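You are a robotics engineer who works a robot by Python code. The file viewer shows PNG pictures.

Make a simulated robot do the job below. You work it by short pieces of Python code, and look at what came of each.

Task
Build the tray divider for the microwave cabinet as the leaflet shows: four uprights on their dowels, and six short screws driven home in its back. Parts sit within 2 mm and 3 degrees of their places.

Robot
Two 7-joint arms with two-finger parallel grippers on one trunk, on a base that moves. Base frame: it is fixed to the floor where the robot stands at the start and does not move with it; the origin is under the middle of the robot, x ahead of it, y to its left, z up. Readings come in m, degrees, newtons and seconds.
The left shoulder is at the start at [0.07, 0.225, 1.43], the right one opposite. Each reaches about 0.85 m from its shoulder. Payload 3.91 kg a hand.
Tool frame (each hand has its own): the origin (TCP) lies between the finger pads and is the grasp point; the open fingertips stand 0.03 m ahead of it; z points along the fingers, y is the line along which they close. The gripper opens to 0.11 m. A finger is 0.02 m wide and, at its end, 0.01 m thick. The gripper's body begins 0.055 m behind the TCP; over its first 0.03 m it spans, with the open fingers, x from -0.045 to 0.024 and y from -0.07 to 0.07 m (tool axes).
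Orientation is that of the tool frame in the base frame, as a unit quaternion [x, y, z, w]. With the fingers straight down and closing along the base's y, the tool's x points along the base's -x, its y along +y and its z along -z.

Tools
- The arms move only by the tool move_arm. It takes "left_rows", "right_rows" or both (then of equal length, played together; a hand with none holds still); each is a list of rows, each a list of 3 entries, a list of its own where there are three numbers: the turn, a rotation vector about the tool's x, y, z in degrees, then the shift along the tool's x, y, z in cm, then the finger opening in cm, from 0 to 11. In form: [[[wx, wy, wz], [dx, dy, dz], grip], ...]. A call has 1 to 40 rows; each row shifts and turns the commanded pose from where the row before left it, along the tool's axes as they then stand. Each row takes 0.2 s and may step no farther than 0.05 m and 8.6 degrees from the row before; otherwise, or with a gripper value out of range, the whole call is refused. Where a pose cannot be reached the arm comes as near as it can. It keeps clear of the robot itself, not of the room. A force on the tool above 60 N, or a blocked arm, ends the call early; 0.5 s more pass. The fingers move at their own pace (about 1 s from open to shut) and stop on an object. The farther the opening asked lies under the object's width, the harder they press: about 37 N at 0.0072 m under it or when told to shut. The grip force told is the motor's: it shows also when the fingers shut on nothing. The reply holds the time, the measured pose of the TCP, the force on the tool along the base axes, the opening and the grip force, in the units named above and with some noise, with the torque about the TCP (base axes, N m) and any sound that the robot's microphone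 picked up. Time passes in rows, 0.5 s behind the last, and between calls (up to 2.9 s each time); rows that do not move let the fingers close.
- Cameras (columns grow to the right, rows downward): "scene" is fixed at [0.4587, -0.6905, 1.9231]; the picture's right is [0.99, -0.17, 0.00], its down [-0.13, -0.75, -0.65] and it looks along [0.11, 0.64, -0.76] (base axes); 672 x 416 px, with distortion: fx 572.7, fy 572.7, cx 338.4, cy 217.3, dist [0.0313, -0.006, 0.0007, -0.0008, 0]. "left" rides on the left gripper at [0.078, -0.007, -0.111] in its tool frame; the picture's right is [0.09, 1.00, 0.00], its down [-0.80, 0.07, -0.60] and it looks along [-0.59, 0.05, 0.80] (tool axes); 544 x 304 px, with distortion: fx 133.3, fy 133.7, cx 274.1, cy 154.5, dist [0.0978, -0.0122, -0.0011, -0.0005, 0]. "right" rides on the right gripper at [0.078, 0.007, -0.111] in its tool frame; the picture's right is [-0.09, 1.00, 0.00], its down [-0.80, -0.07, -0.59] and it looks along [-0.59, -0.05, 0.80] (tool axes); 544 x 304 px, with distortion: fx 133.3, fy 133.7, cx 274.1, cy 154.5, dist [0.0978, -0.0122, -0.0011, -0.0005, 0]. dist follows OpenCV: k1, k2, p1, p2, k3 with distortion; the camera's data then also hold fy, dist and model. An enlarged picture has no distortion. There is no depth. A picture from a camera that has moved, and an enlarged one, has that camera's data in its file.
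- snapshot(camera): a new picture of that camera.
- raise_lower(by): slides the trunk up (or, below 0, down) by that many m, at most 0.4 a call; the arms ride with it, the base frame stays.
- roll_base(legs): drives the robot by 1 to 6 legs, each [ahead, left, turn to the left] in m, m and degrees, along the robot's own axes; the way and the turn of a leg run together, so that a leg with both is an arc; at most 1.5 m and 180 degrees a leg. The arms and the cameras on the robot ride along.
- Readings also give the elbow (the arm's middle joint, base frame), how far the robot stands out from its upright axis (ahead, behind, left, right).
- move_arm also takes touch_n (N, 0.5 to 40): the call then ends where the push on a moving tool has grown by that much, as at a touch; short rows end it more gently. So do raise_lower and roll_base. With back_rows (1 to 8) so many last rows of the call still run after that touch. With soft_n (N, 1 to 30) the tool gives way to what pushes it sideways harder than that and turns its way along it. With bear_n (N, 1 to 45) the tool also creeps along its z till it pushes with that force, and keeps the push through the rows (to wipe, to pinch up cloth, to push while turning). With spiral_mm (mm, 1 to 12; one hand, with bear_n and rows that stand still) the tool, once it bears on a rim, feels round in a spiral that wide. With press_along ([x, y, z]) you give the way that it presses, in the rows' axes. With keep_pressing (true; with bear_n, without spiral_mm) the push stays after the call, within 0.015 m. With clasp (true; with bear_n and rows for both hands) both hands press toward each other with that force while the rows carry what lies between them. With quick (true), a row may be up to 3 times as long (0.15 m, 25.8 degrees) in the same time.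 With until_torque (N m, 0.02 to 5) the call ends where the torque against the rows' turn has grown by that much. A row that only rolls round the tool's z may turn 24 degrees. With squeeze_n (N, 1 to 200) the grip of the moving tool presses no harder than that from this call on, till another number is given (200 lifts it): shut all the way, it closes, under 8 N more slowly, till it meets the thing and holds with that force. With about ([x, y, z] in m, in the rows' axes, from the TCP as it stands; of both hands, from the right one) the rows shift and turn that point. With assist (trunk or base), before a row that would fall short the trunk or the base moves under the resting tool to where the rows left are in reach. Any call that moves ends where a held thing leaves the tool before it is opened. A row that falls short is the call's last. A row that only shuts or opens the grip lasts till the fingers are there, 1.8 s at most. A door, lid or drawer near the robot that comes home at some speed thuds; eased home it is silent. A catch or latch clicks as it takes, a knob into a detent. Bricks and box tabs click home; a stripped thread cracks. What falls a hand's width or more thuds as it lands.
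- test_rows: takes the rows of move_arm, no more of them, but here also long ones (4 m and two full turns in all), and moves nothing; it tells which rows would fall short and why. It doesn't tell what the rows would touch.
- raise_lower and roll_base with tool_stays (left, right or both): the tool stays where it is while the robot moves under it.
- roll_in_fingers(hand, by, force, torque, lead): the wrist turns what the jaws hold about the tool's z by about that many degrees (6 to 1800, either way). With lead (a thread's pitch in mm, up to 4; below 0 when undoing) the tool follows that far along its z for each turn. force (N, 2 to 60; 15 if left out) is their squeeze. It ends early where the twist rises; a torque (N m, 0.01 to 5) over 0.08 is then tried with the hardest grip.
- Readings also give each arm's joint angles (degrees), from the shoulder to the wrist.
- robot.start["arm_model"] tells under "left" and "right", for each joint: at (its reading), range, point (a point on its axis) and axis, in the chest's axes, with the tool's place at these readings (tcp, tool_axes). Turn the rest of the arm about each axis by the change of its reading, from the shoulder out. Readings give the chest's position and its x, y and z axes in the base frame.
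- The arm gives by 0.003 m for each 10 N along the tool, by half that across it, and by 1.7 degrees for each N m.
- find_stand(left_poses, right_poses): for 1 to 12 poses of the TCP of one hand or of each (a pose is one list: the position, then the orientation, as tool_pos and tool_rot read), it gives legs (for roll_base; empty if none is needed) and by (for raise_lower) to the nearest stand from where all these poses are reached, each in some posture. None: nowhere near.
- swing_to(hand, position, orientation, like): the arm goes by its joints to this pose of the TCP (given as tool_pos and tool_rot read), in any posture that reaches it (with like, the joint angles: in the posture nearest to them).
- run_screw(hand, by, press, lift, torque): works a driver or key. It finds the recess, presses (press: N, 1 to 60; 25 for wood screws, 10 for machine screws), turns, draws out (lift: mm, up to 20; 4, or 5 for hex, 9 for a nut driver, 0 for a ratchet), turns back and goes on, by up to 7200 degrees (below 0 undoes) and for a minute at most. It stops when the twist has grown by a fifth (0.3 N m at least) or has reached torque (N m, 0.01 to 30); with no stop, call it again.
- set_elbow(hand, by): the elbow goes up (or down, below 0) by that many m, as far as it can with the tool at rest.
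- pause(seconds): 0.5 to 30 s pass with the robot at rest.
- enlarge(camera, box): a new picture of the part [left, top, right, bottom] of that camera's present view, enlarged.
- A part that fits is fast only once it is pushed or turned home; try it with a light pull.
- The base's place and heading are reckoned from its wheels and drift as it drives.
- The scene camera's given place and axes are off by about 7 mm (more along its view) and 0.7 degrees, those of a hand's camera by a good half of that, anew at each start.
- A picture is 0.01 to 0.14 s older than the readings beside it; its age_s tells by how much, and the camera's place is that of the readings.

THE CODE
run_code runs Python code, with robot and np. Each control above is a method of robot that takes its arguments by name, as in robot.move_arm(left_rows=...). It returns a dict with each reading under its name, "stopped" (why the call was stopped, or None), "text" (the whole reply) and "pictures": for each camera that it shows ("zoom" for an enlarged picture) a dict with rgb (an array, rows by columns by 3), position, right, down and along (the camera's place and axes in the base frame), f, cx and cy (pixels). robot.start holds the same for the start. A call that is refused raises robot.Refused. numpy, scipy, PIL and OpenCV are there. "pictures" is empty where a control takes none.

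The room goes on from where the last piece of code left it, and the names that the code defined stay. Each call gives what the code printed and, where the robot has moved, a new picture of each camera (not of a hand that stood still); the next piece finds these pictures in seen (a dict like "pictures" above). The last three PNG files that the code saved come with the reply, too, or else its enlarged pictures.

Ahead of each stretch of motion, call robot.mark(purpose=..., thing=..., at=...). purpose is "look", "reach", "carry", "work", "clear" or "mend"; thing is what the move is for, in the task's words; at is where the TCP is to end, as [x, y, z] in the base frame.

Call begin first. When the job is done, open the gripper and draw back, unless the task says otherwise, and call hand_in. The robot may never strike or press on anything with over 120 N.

Request:
begin()

```text
The code runs in /workdir/runs/start0.
time: 0.0
left_tool_pos: [0.3907, 0.4744, 1.1063]
left_tool_rot: [-0.001, 1.0, -0.001, -0.001]
left_wrist_force: [0.1, -0.5, -0.7]
left_moment: [0.03, 0.0, 0.01]
left_grip_width: 0.11
left_finger_force: 0.0
left_joint angles: [-30.4, 104.1, 9.0, 102.4, -65.8, 7.2, 108.9]
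left_elbow: [0.1258, 0.5142, 1.4846]
right_tool_pos: [0.3755, -0.0087, 1.0673]
right_tool_rot: [-0.001, 1.0, 0.0, -0.001]
right_wrist_force: [0.3, 0.2, -1.1]
right_moment: [-0.02, -0.01, -0.02]
right_grip_width: 0.1101
right_finger_force: 0.2
right_joint angles: [3.1, 0.0, -37.3, 111.2, 4.7, -113.7, 32.9]
right_elbow: [0.1008, -0.2111, 1.1322]
trunk travel left (down, up): [-0.925, 0.015]
robot x, y, heading: [-0.0014, -0.0, 0.0]
stands out: [0.437, 0.265, 0.586, 0.288]
chest position: [0.003, 0.0045, 1.4301]
chest axes: [[1.0, 0.0, -0.0028], [0.0, 1.0, -0.0022], [0.0028, 0.0022, 1.0]]
at 0 s; pictures: scene, right, left
```

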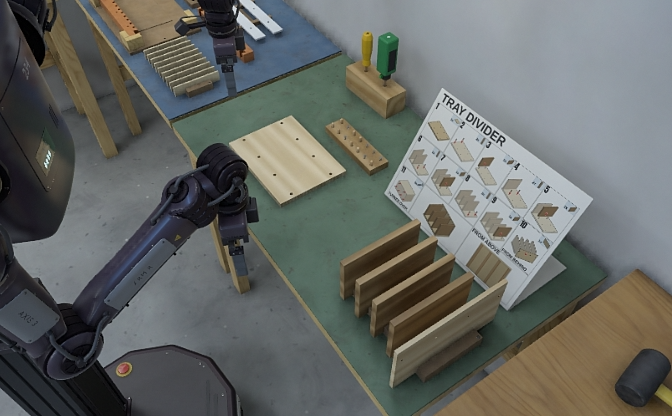

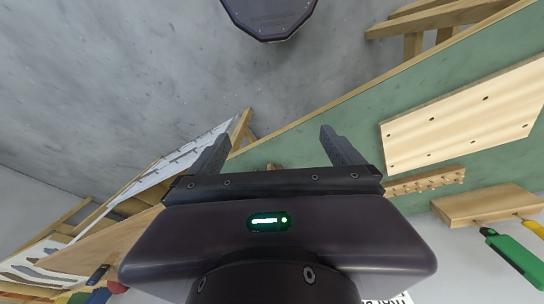

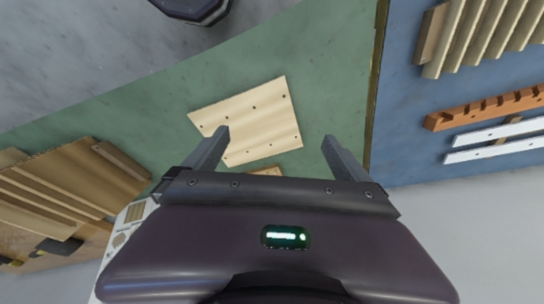

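```python
from PIL import Image
import cv2
def save(p,name,scale=1):
    im=Image.fromarray(np.asarray(p['rgb']).astype(np.uint8))
    if scale!=1: im=im.resize((int(im.width*scale),int(im.height*scale)),Image.LANCZOS)
    im.save(name)
def zoom(cam,box,name=None):
    r=robot.enlarge(camera=cam,box=box)
    p=r['pictures']['zoom']
    if name: save(p,name)
    return p
p=zoom('scene',[380,80,600,310],'a.png')
print(p['rgb'].shape,{k:v for k,v in p.items() if k!='rgb'})
p=zoom('scene',[220,20,420,215],'b.png')
p=zoom('scene',[325,205,525,400],'c.png')
print(robot.start.keys())
print({k:v for k,v in robot.start['pictures']['scene'].items() if k!='rgb'})
print(robot.start['arm_model'])
```

```text
(416, 672, 3) {'position': array([ 0.4587, -0.6905,  1.9231]), 'right': array([ 0.9856, -0.1692,  0.    ]), 'down': array([-0.1286, -0.7489, -0.6501]), 'along': array([ 0.11  ,  0.6407, -0.7599]), 'f': 1037.2, 'cx': 62.5, 'cy': 248.3, 'age_s': 0.047}
dict_keys(['stopped', 'text', 'time', 'left_tool_pos', 'left_tool_rot', 'left_wrist_force', 'left_moment', 'left_grip_width', 'left_finger_force', 'left_joint angles', 'left_elbow', 'right_tool_pos', 'right_tool_rot', 'right_wrist_force', 'right_moment', 'right_grip_width', 'right_finger_force', 'right_joint angles', 'right_elbow', 'trunk travel left (down, up)', 'robot x, y, heading', 'stands out', 'chest position', 'chest axes', 'pictures', 'arm_model'])
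{'position': array([ 0.4587, -0.6905,  1.9231]), 'right': array([ 0.9856, -0.1692,  0.    ]), 'down': array([-0.1286, -0.7489, -0.6501]), 'along': array([ 0.11  ,  0.6407, -0.7599]), 'f': 572.7, 'cx': 338.4, 'cy': 217.3, 'fy': 572.7, 'dist': array([ 0.0313, -0.006 ,  0.0007, -0.0008,  0.    ]), 'model': 'radial', 'age_s': 0.047}
{'left': {'at': [-30.36, 104.15, 9.02, 102.42, -65.84, 7.18, 108.86], 'range': [[-66.0, 170.0], [-23.0, 147.0], [-147.0, 147.0], [2.0, 144.0], [-84.0, 84.0], [-115.0, 115.0], [-172.0, 172.0]], 'point': [[0.066, 0.1519, 0.0007], [0.066, 0.2219, 0.0009], [0.0771, 0.3091, 0.0201], [0.1215, 0.5119, 0.0576], [0.3792, 0.4608, -0.0547], [0.3826, 0.4699, -0.129], [0.3828, 0.4701, -0.184]], 'axis': [[0.0, -1.0, -0.0022], [0.8643, 0.0011, -0.5031], [-0.123, -0.9692, -0.2133], [-0.3463, 0.2434, -0.906], [-0.3201, -0.9385, -0.1297], [-0.9463, 0.3233, -0.0032], [-0.0046, -0.0034, 1.0]], 'slides': [False, False, False, False, False, False, False], 'tcp': [0.3834, 0.4706, -0.319], 'tool_axes': [[-1.0, 0.0, -0.0046], [0.0, 1.0, 0.0034], [0.0046, 0.0034, -1.0]]}, 'right': {'at': [3.13, 0.0, -37.26, 111.23, 4.7, -113.67, 32.91], 'range': [[-66.0, 170.0], [-23.0, 147.0], [-147.0, 147.0], [2.0, 144.0], [-84.0, 84.0], [-115.0, 115.0], [-172.0, 172.0]], 'point': [[0.066, -0.1581, 0.0], [0.066, -0.2281, -0.0001], [0.0712, -0.2279, -0.09], [0.0991, -0.2153, -0.2987], [0.3111, -0.0503, -0.2014], [0.3686, -0.0131, -0.1709], [0.3689, -0.0129, -0.2259]], 'axis': [[0.0, -1.0, -0.0022], [-0.9983, 0.0001, -0.0574], [0.0574, 0.0022, -0.9983], [0.6045, -0.7959, 0.033], [0.3412, 0.2212, -0.9136], [0.5434, -0.8395, -0.0003], [0.0045, 0.0033, -1.0]], 'slides': [False, False, False, False, False, False, False], 'tcp': [0.3695, -0.0125, -0.3609], 'tool_axes': [[-1.0, 0.0, -0.0045], [0.0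, 1.0, 0.0033], [0.0045, 0.0033, -1.0]]}}
at 0 s; pictures: a.png, b.png, c.png
```

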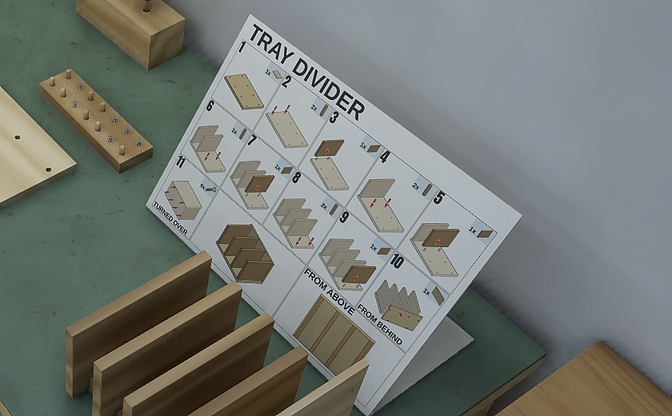

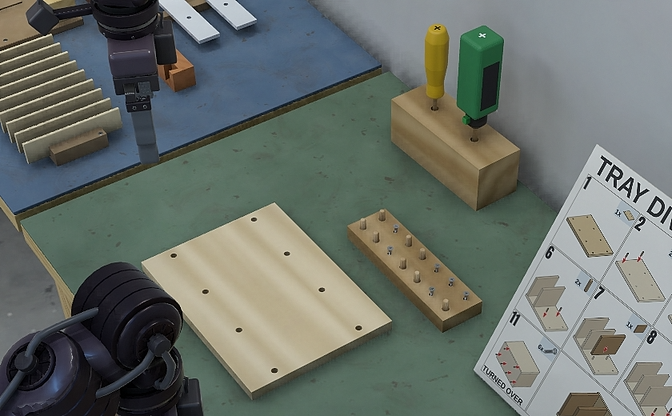

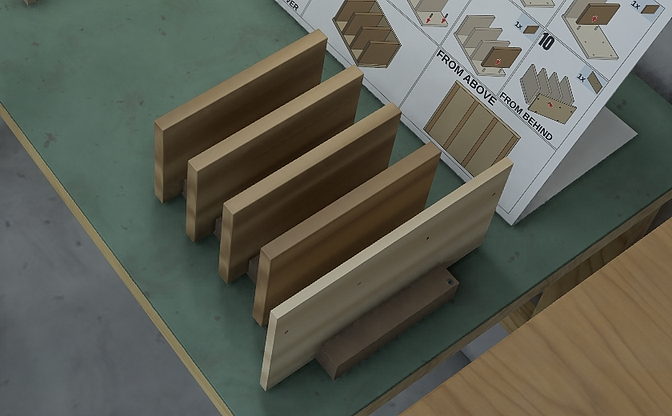

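```python
p=zoom('scene',[408,100,520,170],'a.png')
p=zoom('scene',[380,140,492,225],'b.png')
p=zoom('scene',[470,150,582,220],'c.png')
```

```text
at 0 s; pictures: a.png, b.png, c.png
```

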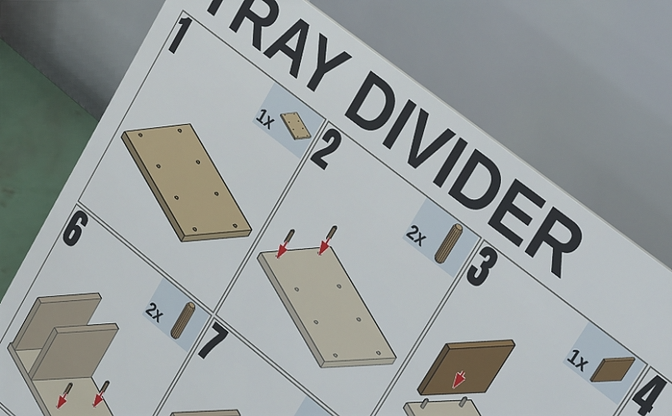

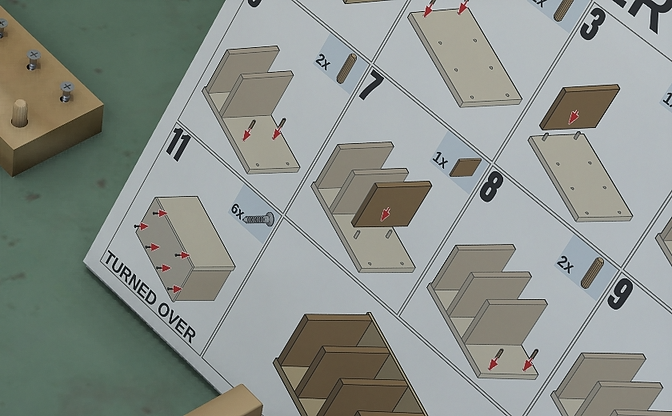

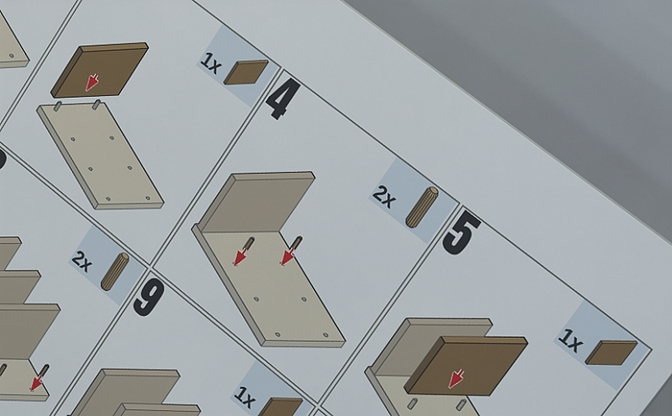

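```python
p=zoom('scene',[460,205,572,275],'a.png')
p=zoom('scene',[415,195,527,295],'b.png')
p=zoom('scene',[305,110,417,180],'c.png')
```

```text
at 0 s; pictures: a.png, b.png, c.png
```

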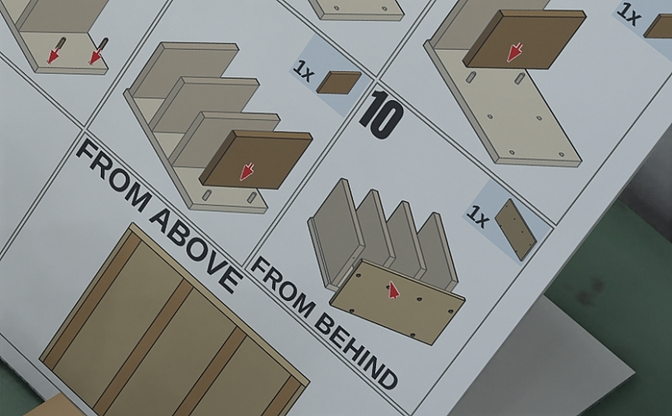

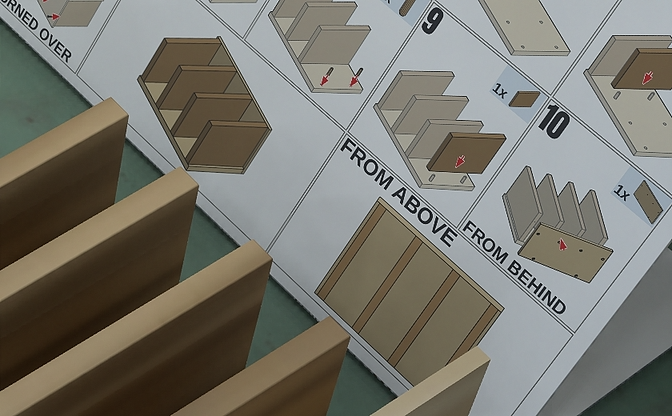

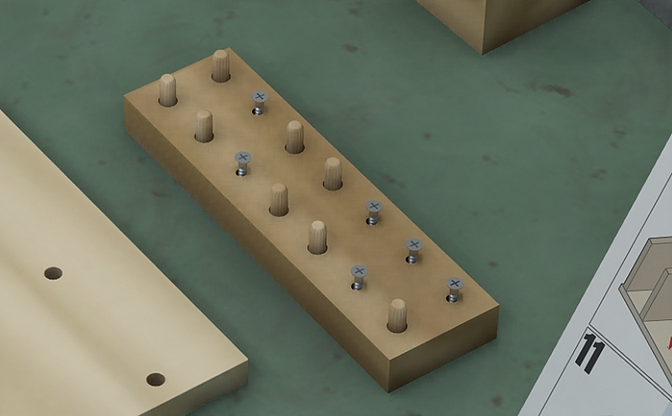

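```python
import numpy as np, cv2
from scipy.spatial.transform import Rotation as R
def camR(p): return np.array([p['right'],p['down'],p['along']],float)
def orth(M):
    u,s,vt=np.linalg.svd(M); return u@vt
def Kof(p): return np.array([[p['f'],0,p['cx']],[0,p.get('fy',p['f']),p['cy']],[0,0,1.]])
def Dof(p): return np.array(p['dist'],float) if 'dist' in p and p['dist'] is not None else np.zeros(5)
def ray(p,uv):
    uv=np.array(uv,float).reshape(-1,1,2)
    n=cv2.undistortPointsIter(uv,Kof(p),Dof(p),None,None,(cv2.TERM_CRITERIA_COUNT|cv2.TERM_CRITERIA_EPS,100,1e-9)).reshape(-1,2)
    d=np.c_[n,np.ones(len(n))]@orth(camR(p))
    d/=np.linalg.norm(d,axis=1,keepdims=True)
    return d if len(d)>1 else d[0]
def proj(p,X):
    X=np.array(X,float).reshape(-1,3)
    c=(X-p['position'])@orth(camR(p)).T
    uv,_=cv2.projectPoints(c,np.zeros(3),np.zeros(3),Kof(p),Dof(p))
    uv=uv.reshape(-1,2)
    return uv if len(uv)>1 else uv[0]
def onz(p,uv,z):
    d=ray(p,uv); o=np.array(p['position'])
    if d.ndim==1: return o+d*(z-o[2])/d[2]
    return o+d*((z-o[2])/d[:,2])[:,None]
def tri(obs):
    A=np.zeros((3,3));b=np.zeros(3)
    for p,uv in obs:
        d=ray(p,uv);M=np.eye(3)-np.outer(d,d);A+=M;b+=M@p['position']
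    X=np.linalg.solve(A,b)
    return X,[float(np.linalg.norm(np.cross(ray(p,uv),X-p['position']))) for p,uv in obs]
def mosaic(cam,box,sc=6,W=672,H=416):
    # returns a pinhole picture of box at scale sc
    tw,th=W/sc,H/sc
    l,t,r,b=box
    tiles=[]
    nx=int(np.ceil((r-l)/(tw*0.9)));ny=int(np.ceil((b-t)/(th*0.9)))
    for j in range(ny):
        for i in range(nx):
            x0=l+(0 if nx==1 else i*(r-l-tw)/(nx-1)); y0=t+(0 if ny==1 else j*(b-t-th)/(ny-1))
            tiles.append(robot.enlarge(camera=cam,box=[x0,y0,x0+tw,y0+th])['pictures']['zoom'])
    f=np.median([q['f'] for q in tiles])
    xs=[];ys=[]
    for q in tiles:
        h,w=q['rgb'].shape[:2]
        xs+=[-q['cx']*f/q['f'],(w-q['cx'])*f/q['f']];ys+=[-q['cy']*f/q['f'],(h-q['cy'])*f/q['f']]
    cx,cy=-np.floor(min(xs)),-np.floor(min(ys))
    Wd,Hd=int(max(xs)+cx),int(max(ys)+cy)
    acc=np.zeros((Hd,Wd,3));wt=np.zeros((Hd,Wd))
    for q in tiles:
        s=f/q['f'];M=np.array([[s,0,cx-q['cx']*s],[0,s,cy-q['cy']*s]])
        h,w=q['rgb'].shape[:2]
        wx=np.minimum(np.arange(w)+1,w-np.arange(w));wy=np.minimum(np.arange(h)+1,h-np.arange(h))
        m=np.clip(np.minimum.outer(wy,wx)-2,0,None).astype(np.float32)
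        mm=cv2.warpAffine(m,M,(Wd,Hd))
        acc+=cv2.warpAffine(q['rgb'].astype(np.float32),M,(Wd,Hd),flags=cv2.INTER_CUBIC,borderMode=cv2.BORDER_REPLICATE)*mm[...,None];wt+=mm
    out=dict(tiles[0]);out.update(rgb=np.clip(acc/np.maximum(wt,1e-6)[...,None],0,255).astype(np.uint8),f=f,cx=cx,cy=cy)
    return out
S0=robot.start['pictures']['scene'];L0=robot.start['pictures']['left'];R0=robot.start['pictures']['right']
M0=mosaic('scene',[215,20,610,412])
print(M0['rgb'].shape,M0['f'],M0['cx'],M0['cy'])
def s2m(uv,M=None):
    M=M or M0
    return proj(M,S0['position']+ray(S0,uv))
c=s2m([[442.5,88],[593,199],[509,309],[384.5,195]]);print(c)
Hm=cv2.getPerspectiveTransform(c.astype(np.float32),np.float32([[0,0],[1800,0],[1800,1280],[0,1280]]))
leaf=cv2.warpPerspective(M0['rgb'],Hm,(1800,1280),flags=cv2.INTER_CUBIC)
Image.fromarray(leaf).save('a.png')
save(M0,'m0.png')
```

```text
(2350, 2369, 3) 3442.6 742.0 1184.0
[[1366.76135272  408.08407228]
 [2265.10683772 1074.08998443]
 [1764.5184309  1733.17787344]
 [1019.1187442  1049.94045133]]
at 0 s; pictures: a.png
```

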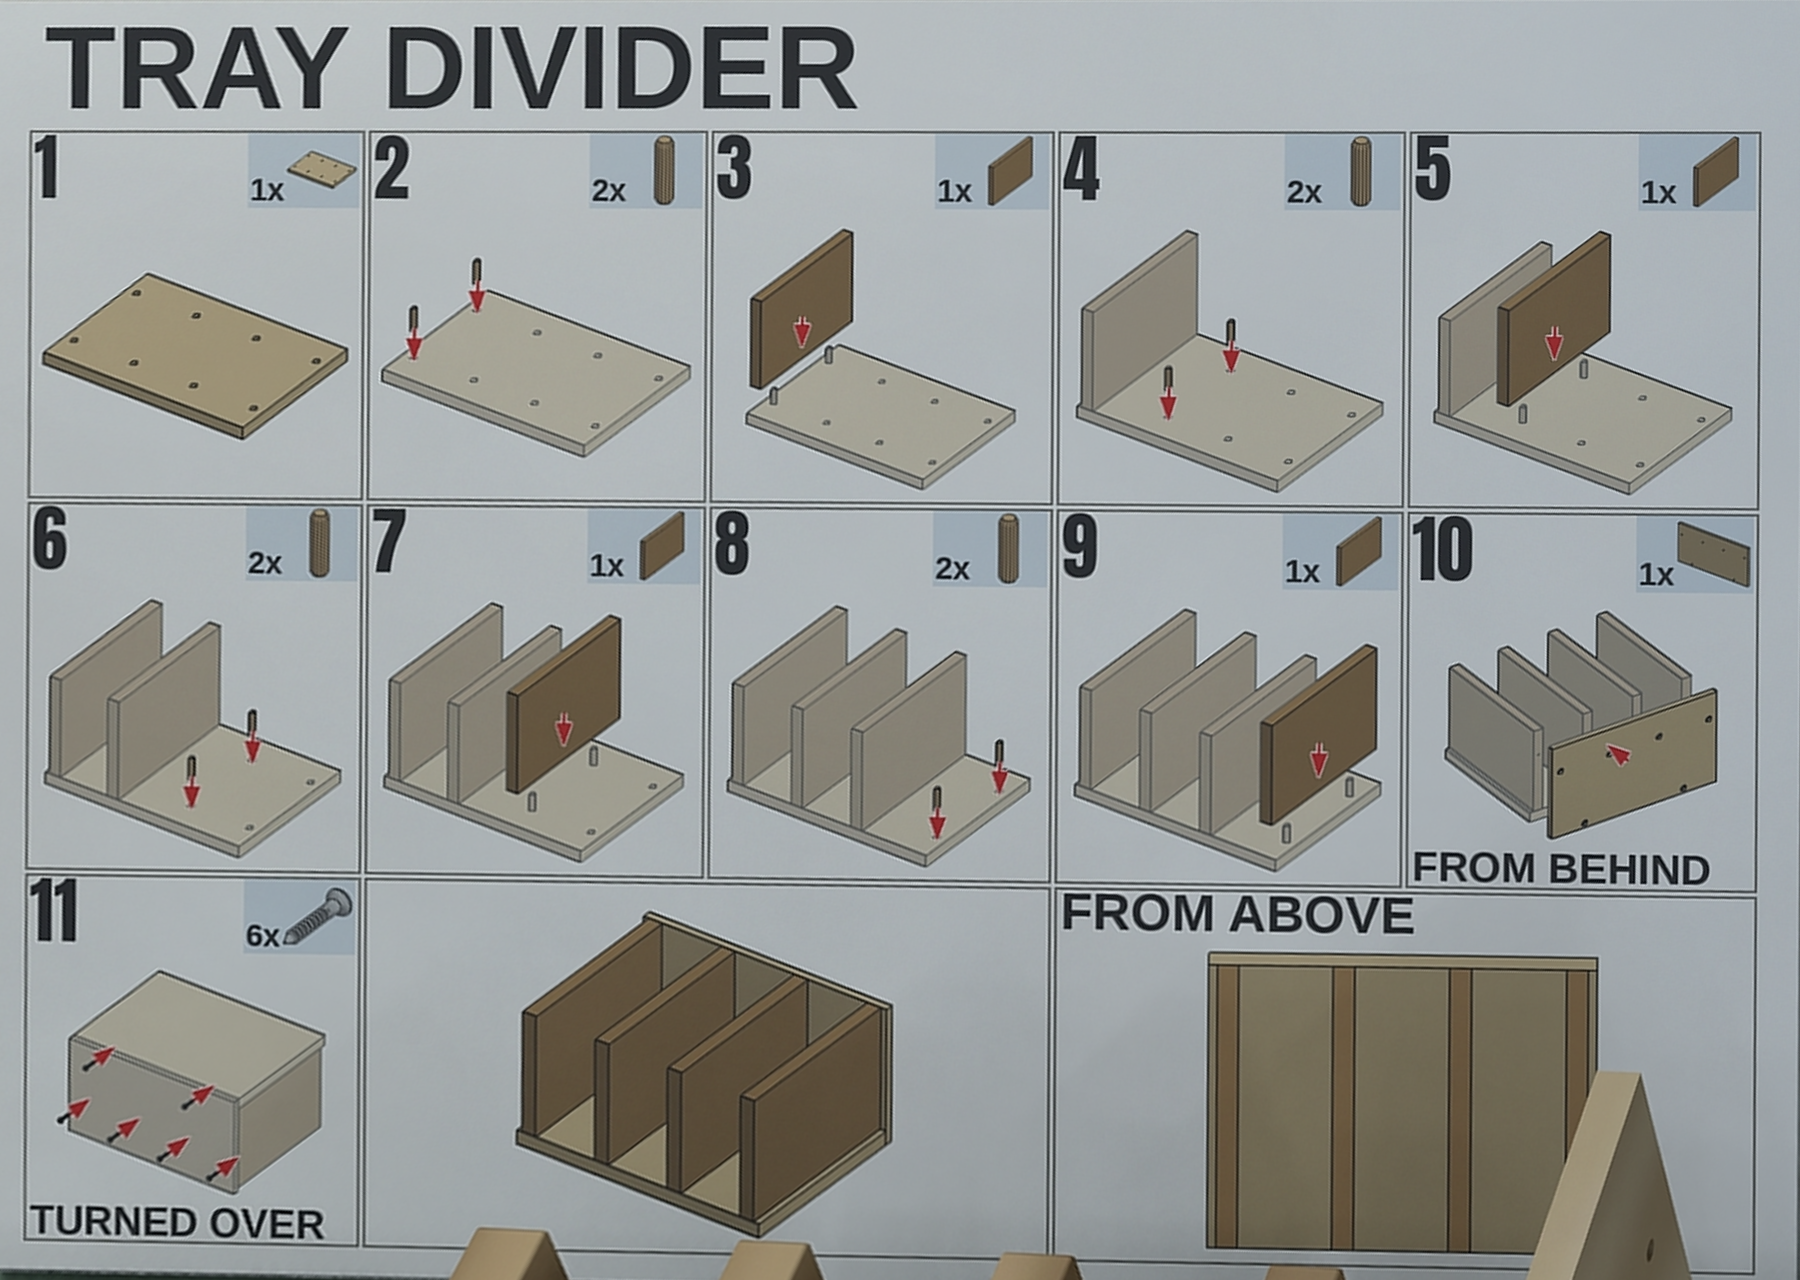

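```python
def crop(p,box,name,sc=1,gamma=1.0,grid=None):
    l,t,r,b=[int(v) for v in box]
    im=p['rgb'][max(t,0):b,max(l,0):r].astype(np.float32)/255
    im=(im**gamma*255).astype(np.uint8)
    im=cv2.resize(im,None,fx=sc,fy=sc,interpolation=cv2.INTER_CUBIC)
    Image.fromarray(im).save(name)
    return im
crop(M0,[700,1250,1800,2350],'a.png',1.3,0.65)
crop(M0,[0,500,1100,1200],'b.png',1.4,0.8)
crop(M0,[720,20,1200,620],'c.png',2,0.8)
```

```text
at 0 s; pictures: a.png, b.png, c.png
```

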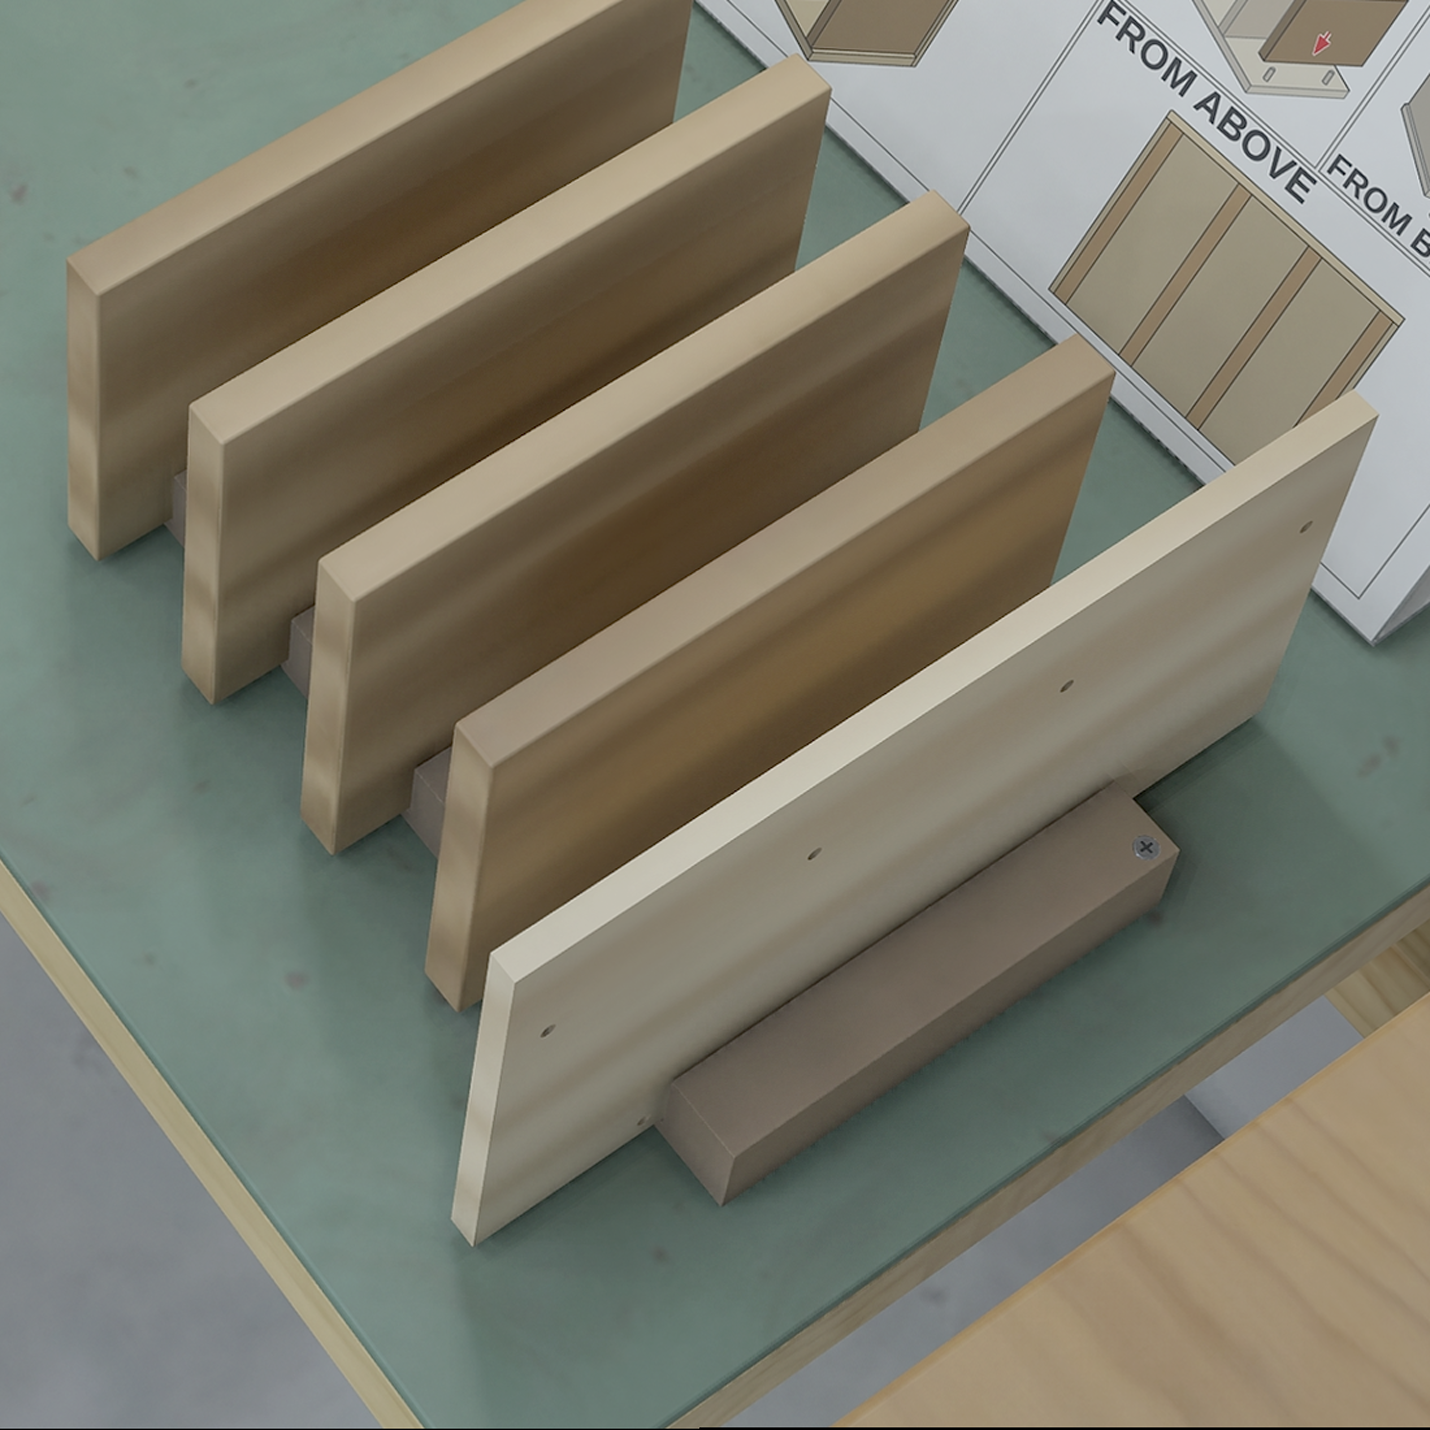

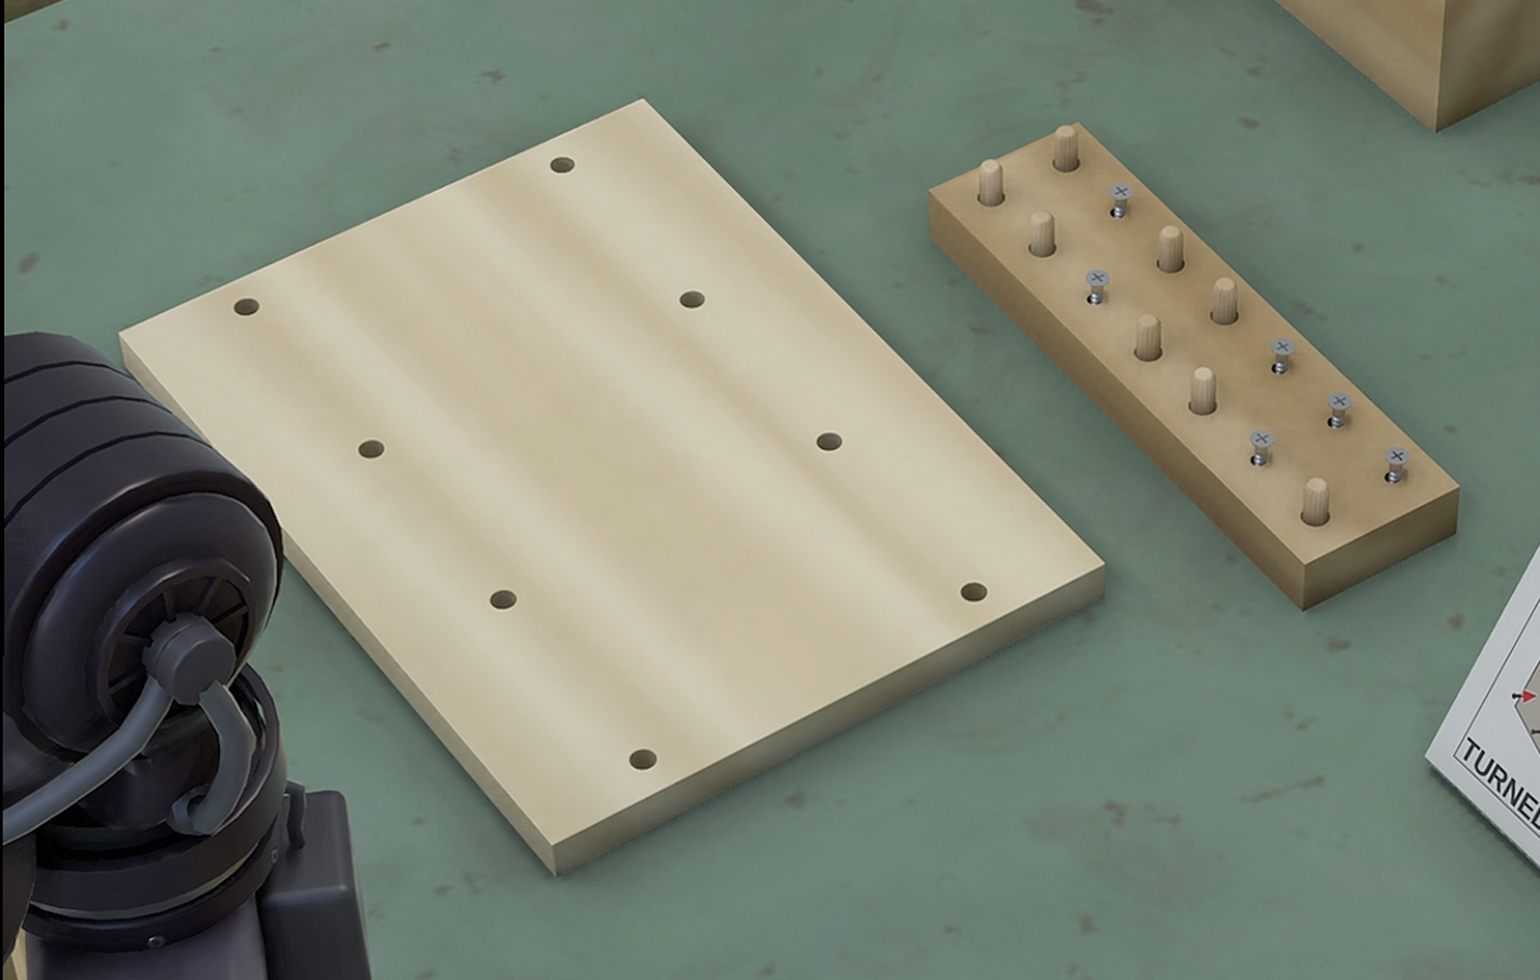

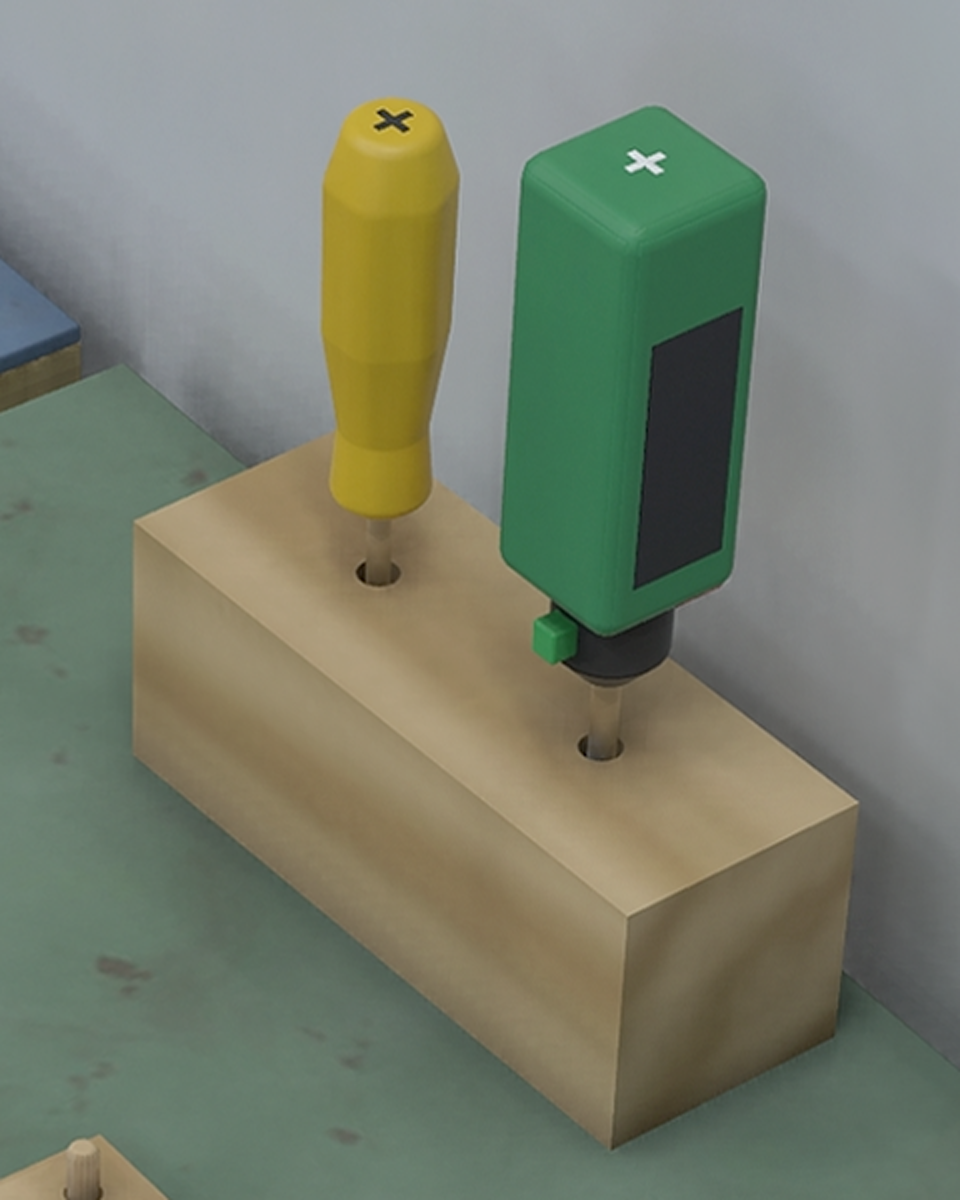

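```python
ML0=mosaic('left',[170,60,330,200],W=544,H=304)
MR0=mosaic('right',[370,50,544,240],W=544,H=304)
print(ML0['rgb'].shape,MR0['rgb'].shape,ML0['f'],MR0['f'])
save(ML0,'a.png');save(MR0,'b.png')
```

```text
(837, 954, 3) (1144, 979, 3) 817.4 866.8
at 0 s; pictures: a.png, b.png
```

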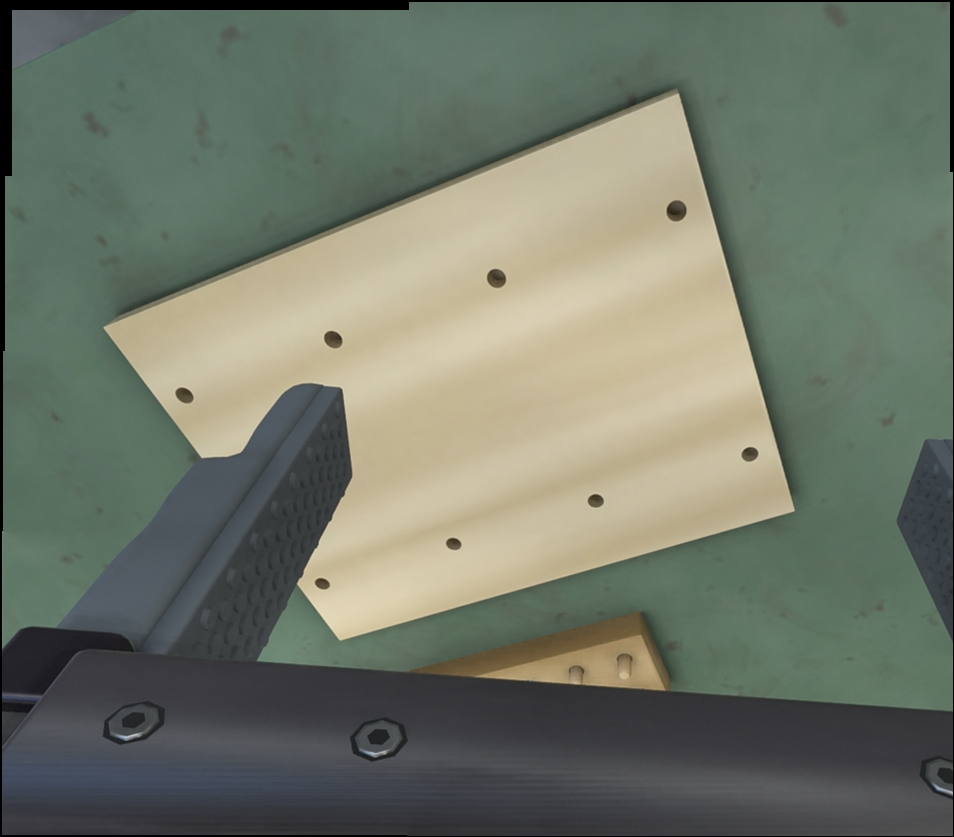

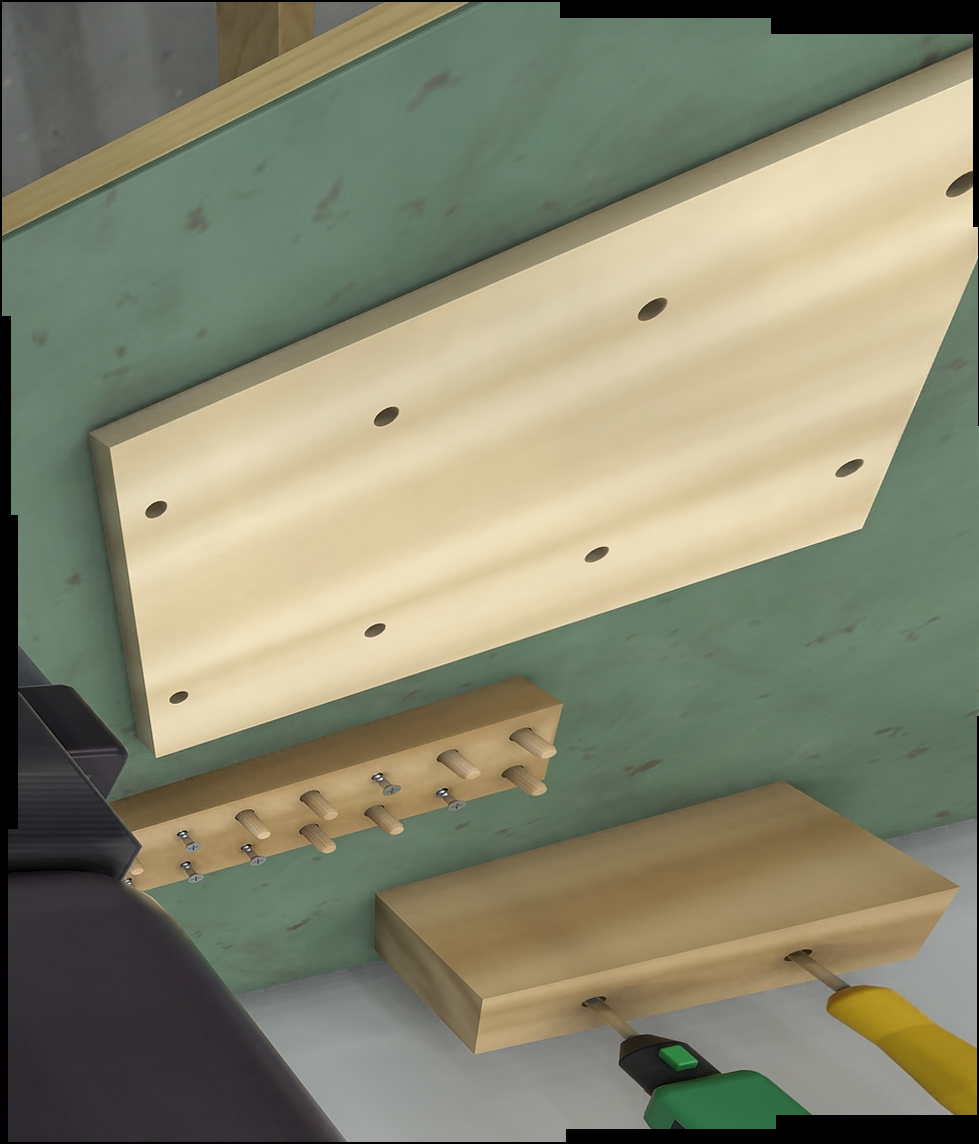

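```python
def blob(p,uv,r=18,frac=0.72,show=False):
    g=p['rgb'].astype(np.float32).mean(2)
    u,v=int(round(uv[0])),int(round(uv[1]))
    w=g[v-r:v+r+1,u-r:u+r+1]
    bg=np.median(np.r_[w[0],w[-1],w[:,0],w[:,-1]])
    m=(w<bg*frac).astype(np.uint8)
    n,lab,st,cen=cv2.connectedComponentsWithStats(m)
    k=1+np.argmin([np.hypot(*(cen[i]-r))+(1000 if st[i,4]<8 else 0) for i in range(1,n)])
    cs,_=cv2.findContours((lab==k).astype(np.uint8),cv2.RETR_EXTERNAL,cv2.CHAIN_APPROX_NONE)
    hull=cv2.convexHull(max(cs,key=len)); mm=cv2.moments(hull)
    return np.array([u-r+mm['m10']/mm['m00'],v-r+mm['m01']/mm['m00']]),np.sqrt(mm['m00']/np.pi)
names=['F1','F2','F3','F4','B1','B2','B3','B4']
sc=[(246,307),(371,449),(503,600),(643,760),(562,165),(692,299),(829,441),(974,592)]
le=[(676,211),(496,278),(333,339),(184,395),(750,454),(596,500),(454,544),(322,584)]
ri=[None,(652,309),(386,416),(156,509),(849,468),(596,554),(375,630),(179,697)]
O0={}
for n,a,b,c in zip(names,sc,le,ri):
    o=[(M0,blob(M0,(a[0]/1.4,a[1]/1.4+500),frac=0.8)[0]),(ML0,blob(ML0,b,frac=0.8)[0])]
    if c: o.append((MR0,blob(MR0,c,22,frac=0.8)[0]))
    O0[n]=o
    X,e=tri(o);print(n,X.round(4),np.round(e,4), tri(o[1:])[0].round(4) if c else '')
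def c14(a): return ((a[0]+.5)/1.4-.5,(a[1]+.5)/1.4-.5+500)
O0['cF1']=[(M0,c14((119,332))),(ML0,(679,94))]
O0['cF4']=[(M0,c14((554,846))),(ML0,(104,327)),(MR0,(110,448))]
O0['cB1']=[(M0,c14((643,98))),(ML0,(794,511)),(MR0,(862,528))]
O0['cB4']=[(M0,c14((1105,564))),(ML0,(340,640)),(MR0,(156,757))]
for n in ['cF1','cF4','cB1','cB4']:
    X,e=tri(O0[n]);print(n,X.round(4),np.round(e,4))
```

```text
F1 [0.3968 0.5004 0.8795] [0.0085 0.0085] 
F2 [0.4312 0.4296 0.8635] [0.0152 0.0059 0.0105] [0.4287 0.4252 0.8545]
F3 [0.4655 0.356  0.8638] [0.0152 0.0059 0.0106] [0.4633 0.3506 0.8551]
F4 [0.4997 0.2824 0.8639] [0.0151 0.0059 0.0106] [0.4978 0.2764 0.8555]
B1 [0.5066 0.5569 0.8613] [0.0156 0.0068 0.0095] [0.5045 0.5525 0.854 ]
B2 [0.5408 0.482  0.8623] [0.0156 0.0066 0.0098] [0.5389 0.4773 0.8546]
B3 [0.5749 0.4078 0.8629] [0.0157 0.0066 0.01  ] [0.5732 0.4026 0.8552]
B4 [0.6088 0.3339 0.8633] [0.0156 0.0065 0.01  ] [0.6075 0.3283 0.8556]
cF1 [0.3564 0.4953 0.881 ] [0.0078 0.0078]
cF4 [0.4697 0.2535 0.8636] [0.0148 0.0059 0.0104]
cB1 [0.538  0.587  0.8608] [0.0155 0.0071 0.0092]
cB4 [0.6511 0.3392 0.8627] [0.0157 0.0066 0.0098]
at 0 s; pictures: none, as the robot has not moved
```

```python
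from scipy.optimize import least_squares
def adj(p,x):
    # x: 3 shift (camera axes, m), 3 rot (camera axes, rad)
    q=dict(p);Rm=orth(camR(p))
    q['position']=np.array(p['position'])+Rm.T@x[:3]
    Rn=R.from_rotvec(x[3:6]).as_matrix().T@Rm
    q['right'],q['down'],q['along']=Rn
    return q
keys=list(O0)
X0=np.array([tri(O0[k])[0] for k in keys])
def cid(p): return 0 if p is M0 else 1 if p is ML0 else 2
def res(v):
    cams=[adj(p,v[6*i:6*i+6]) for i,p in enumerate([M0,ML0,MR0])]
    X=v[18:].reshape(-1,3);r=[]
    for k,x in zip(keys,X):
        for p,uv in O0[k]: r+=list((proj(cams[cid(p)],x)-uv)/1.0)
    r+=list(v[0:3]/[.007,.007,.012])+list(v[3:6]/.012)
    for i in (6,12): r+=list(v[i:i+3]/.003)+list(v[i+3:i+6]/.006)
    r+=list((X[:,2]-X[:,2].mean())/0.0001)
    return np.array(r)
s=least_squares(res,np.r_[np.zeros(18),X0.ravel()],x_scale=1e-3)
print(s.cost,s.x[:18].reshape(3,6).round(4));Xb=s.x[18:].reshape(-1,3)
MS=adj(M0,s.x[:6])
d=(Xb[0]-Xb[3])+(Xb[4]-Xb[7]);th=np.arctan2(d[1],d[0])-np.pi/2;print('yaw',np.degrees(th))
def Rz(t): return R.from_euler('z',t).as_matrix()
def T(X): return np.array(X)@Rz(th)
for k,x in zip(keys,Xb): print(k,T(x).round(4))
zb=Xb[:,2].mean()
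def height(p,top,bot,ztop=None,zbot=None):
    if ztop is not None:
        X=onz(p,top,ztop);d=ray(p,bot);o=p['position'];t=np.dot(X[:2]-o[:2],d[:2])/np.dot(d[:2],d[:2]);return X,o[2]+t*d[2]
    X=onz(p,bot,zbot);d=ray(p,top);o=p['position'];t=np.dot(X[:2]-o[:2],d[:2])/np.dot(d[:2],d[:2]);return X,o[2]+t*d[2]
print('table z',height(MS,c14((554,846)),c14((556,877)),ztop=zb)[1],height(MS,c14((1105,564)),c14((1104,597)),ztop=zb)[1])
zt=zb-0.016
def c13(a): return ((a[0]+.5)/1.3-.5+700,(a[1]+.5)/1.3-.5+1250)
for n,t,b in [('U1',(99,295),(100,561)),('U2',(224,444),(215,706)),('U3',(355,602),(334,855)),('U4',(493,768),(459,1013)),('back',(514,983),(474,1247)),('backfar',(1379,416),(1262,711)),('rack',(736,1158),(723,1206))]:
    X,z=height(MS,c13(t),c13(b),zbot=zt);print(n,T(X).round(4),round(z-zt,4))
for n,uv in [('tblFL',(173,123)),('tblBL',(345,54)),('tblF',(386,414)),('tblBR',(607,272)),('tblR',(424,414)),('leafL',(385,197)),('leafR',(508,310))]:
    print(n,T(onz(MS,s2m(uv),zt)).round(3))
def c2(a): return ((a[0]+.5)/2-.5+720,(a[1]+.5)/2-.5+20)
X,z=height(MS,c2((629,915)),c2((612,1149)),zbot=zt);print('holder',T(X).round(4),z-zt)
print('drv hole',T(onz(MS,c2((600,748)),z)).round(4),T(onz(MS,c2((378,574)),z)).round(4))
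print('drv top',height(MS,c2((645,162)),c2((600,748)),zbot=z)[1]-zt)
X,z=height(MS,c14((1305,565)),c14((1304,611)),zbot=zt);print('block',T(X).round(4),z-zt)
for a in [(928,190),(1078,122),(1460,488)]: print(T(onz(MS,c14(a),z)).round(4))
print('dowel top',height(MS,c14((1316,485)),c14((1316,516)),zbot=z)[1]-z,'screw',height(MS,c14((1397,456)),c14((1393,476)),zbot=z)[1]-z)
print('robot',T([0,0,0]),zt)
```

```text
4.808117575415172 [[-0.0025  0.0036 -0.009  -0.0126 -0.0037  0.0037]
 [-0.0009 -0.0007  0.0018  0.0004 -0.0023 -0.0065]
 [ 0.0016  0.001  -0.0015 -0.0011  0.0005  0.0011]]
yaw 25.21487882726839
F1 [0.5674 0.2823 0.8595]
F2 [0.5675 0.2009 0.8595]
F3 [0.5675 0.1198 0.8595]
F4 [0.5675 0.0387 0.8595]
B1 [0.6878 0.2825 0.8595]
B2 [0.6878 0.2013 0.8595]
B3 [0.6878 0.1201 0.8595]
B4 [0.6877 0.039  0.8595]
cF1 [0.5278 0.2958 0.8595]
cF4 [0.5279 0.0252 0.8595]
cB1 [0.7281 0.296  0.8595]
cB4 [0.7278 0.0258 0.8595]
table z 0.8456058847263852 0.844832280442495
U1 [ 0.5021 -0.2834  0.8435] 0.1302
U2 [ 0.5012 -0.3393  0.8435] 0.131
U3 [ 0.5004 -0.3943  0.8435] 0.1299
U4 [ 0.4994 -0.4496  0.8435] 0.1297
back [ 0.4628 -0.502   0.8435] 0.1456
backfar [ 0.7349 -0.5059  0.8435] 0.1457
rack [ 0.5213 -0.5298  0.8435] 0.0286
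tblFL [0.443 0.477 0.843]
tblBL [1.038 0.468 0.843]
tblF [ 0.422 -0.535  0.843]
tblBR [ 1.032 -0.565  0.843]
tblR [ 0.481 -0.576  0.843]
leafL [ 0.763 -0.095  0.843]
leafR [ 0.778 -0.507  0.843]
holder [0.9489 0.1407 0.8435] 0.07007399839729411
drv hole [0.9816 0.1937 0.9135] [0.9795 0.2788 0.9135]
drv top 0.22757799009738433
block [ 0.7757 -0.0142  0.8435] 0.02034882513068703
[0.7779 0.1969 0.8638]
[0.8383 0.1962 0.8638]
[ 0.8351 -0.0151  0.8638]
dowel top 0.013435569585583229 screw 0.008771459980720264
robot [0. 0. 0.] 0.8434750523144748
at 0 s; pictures: none, as the robot has not moved
```

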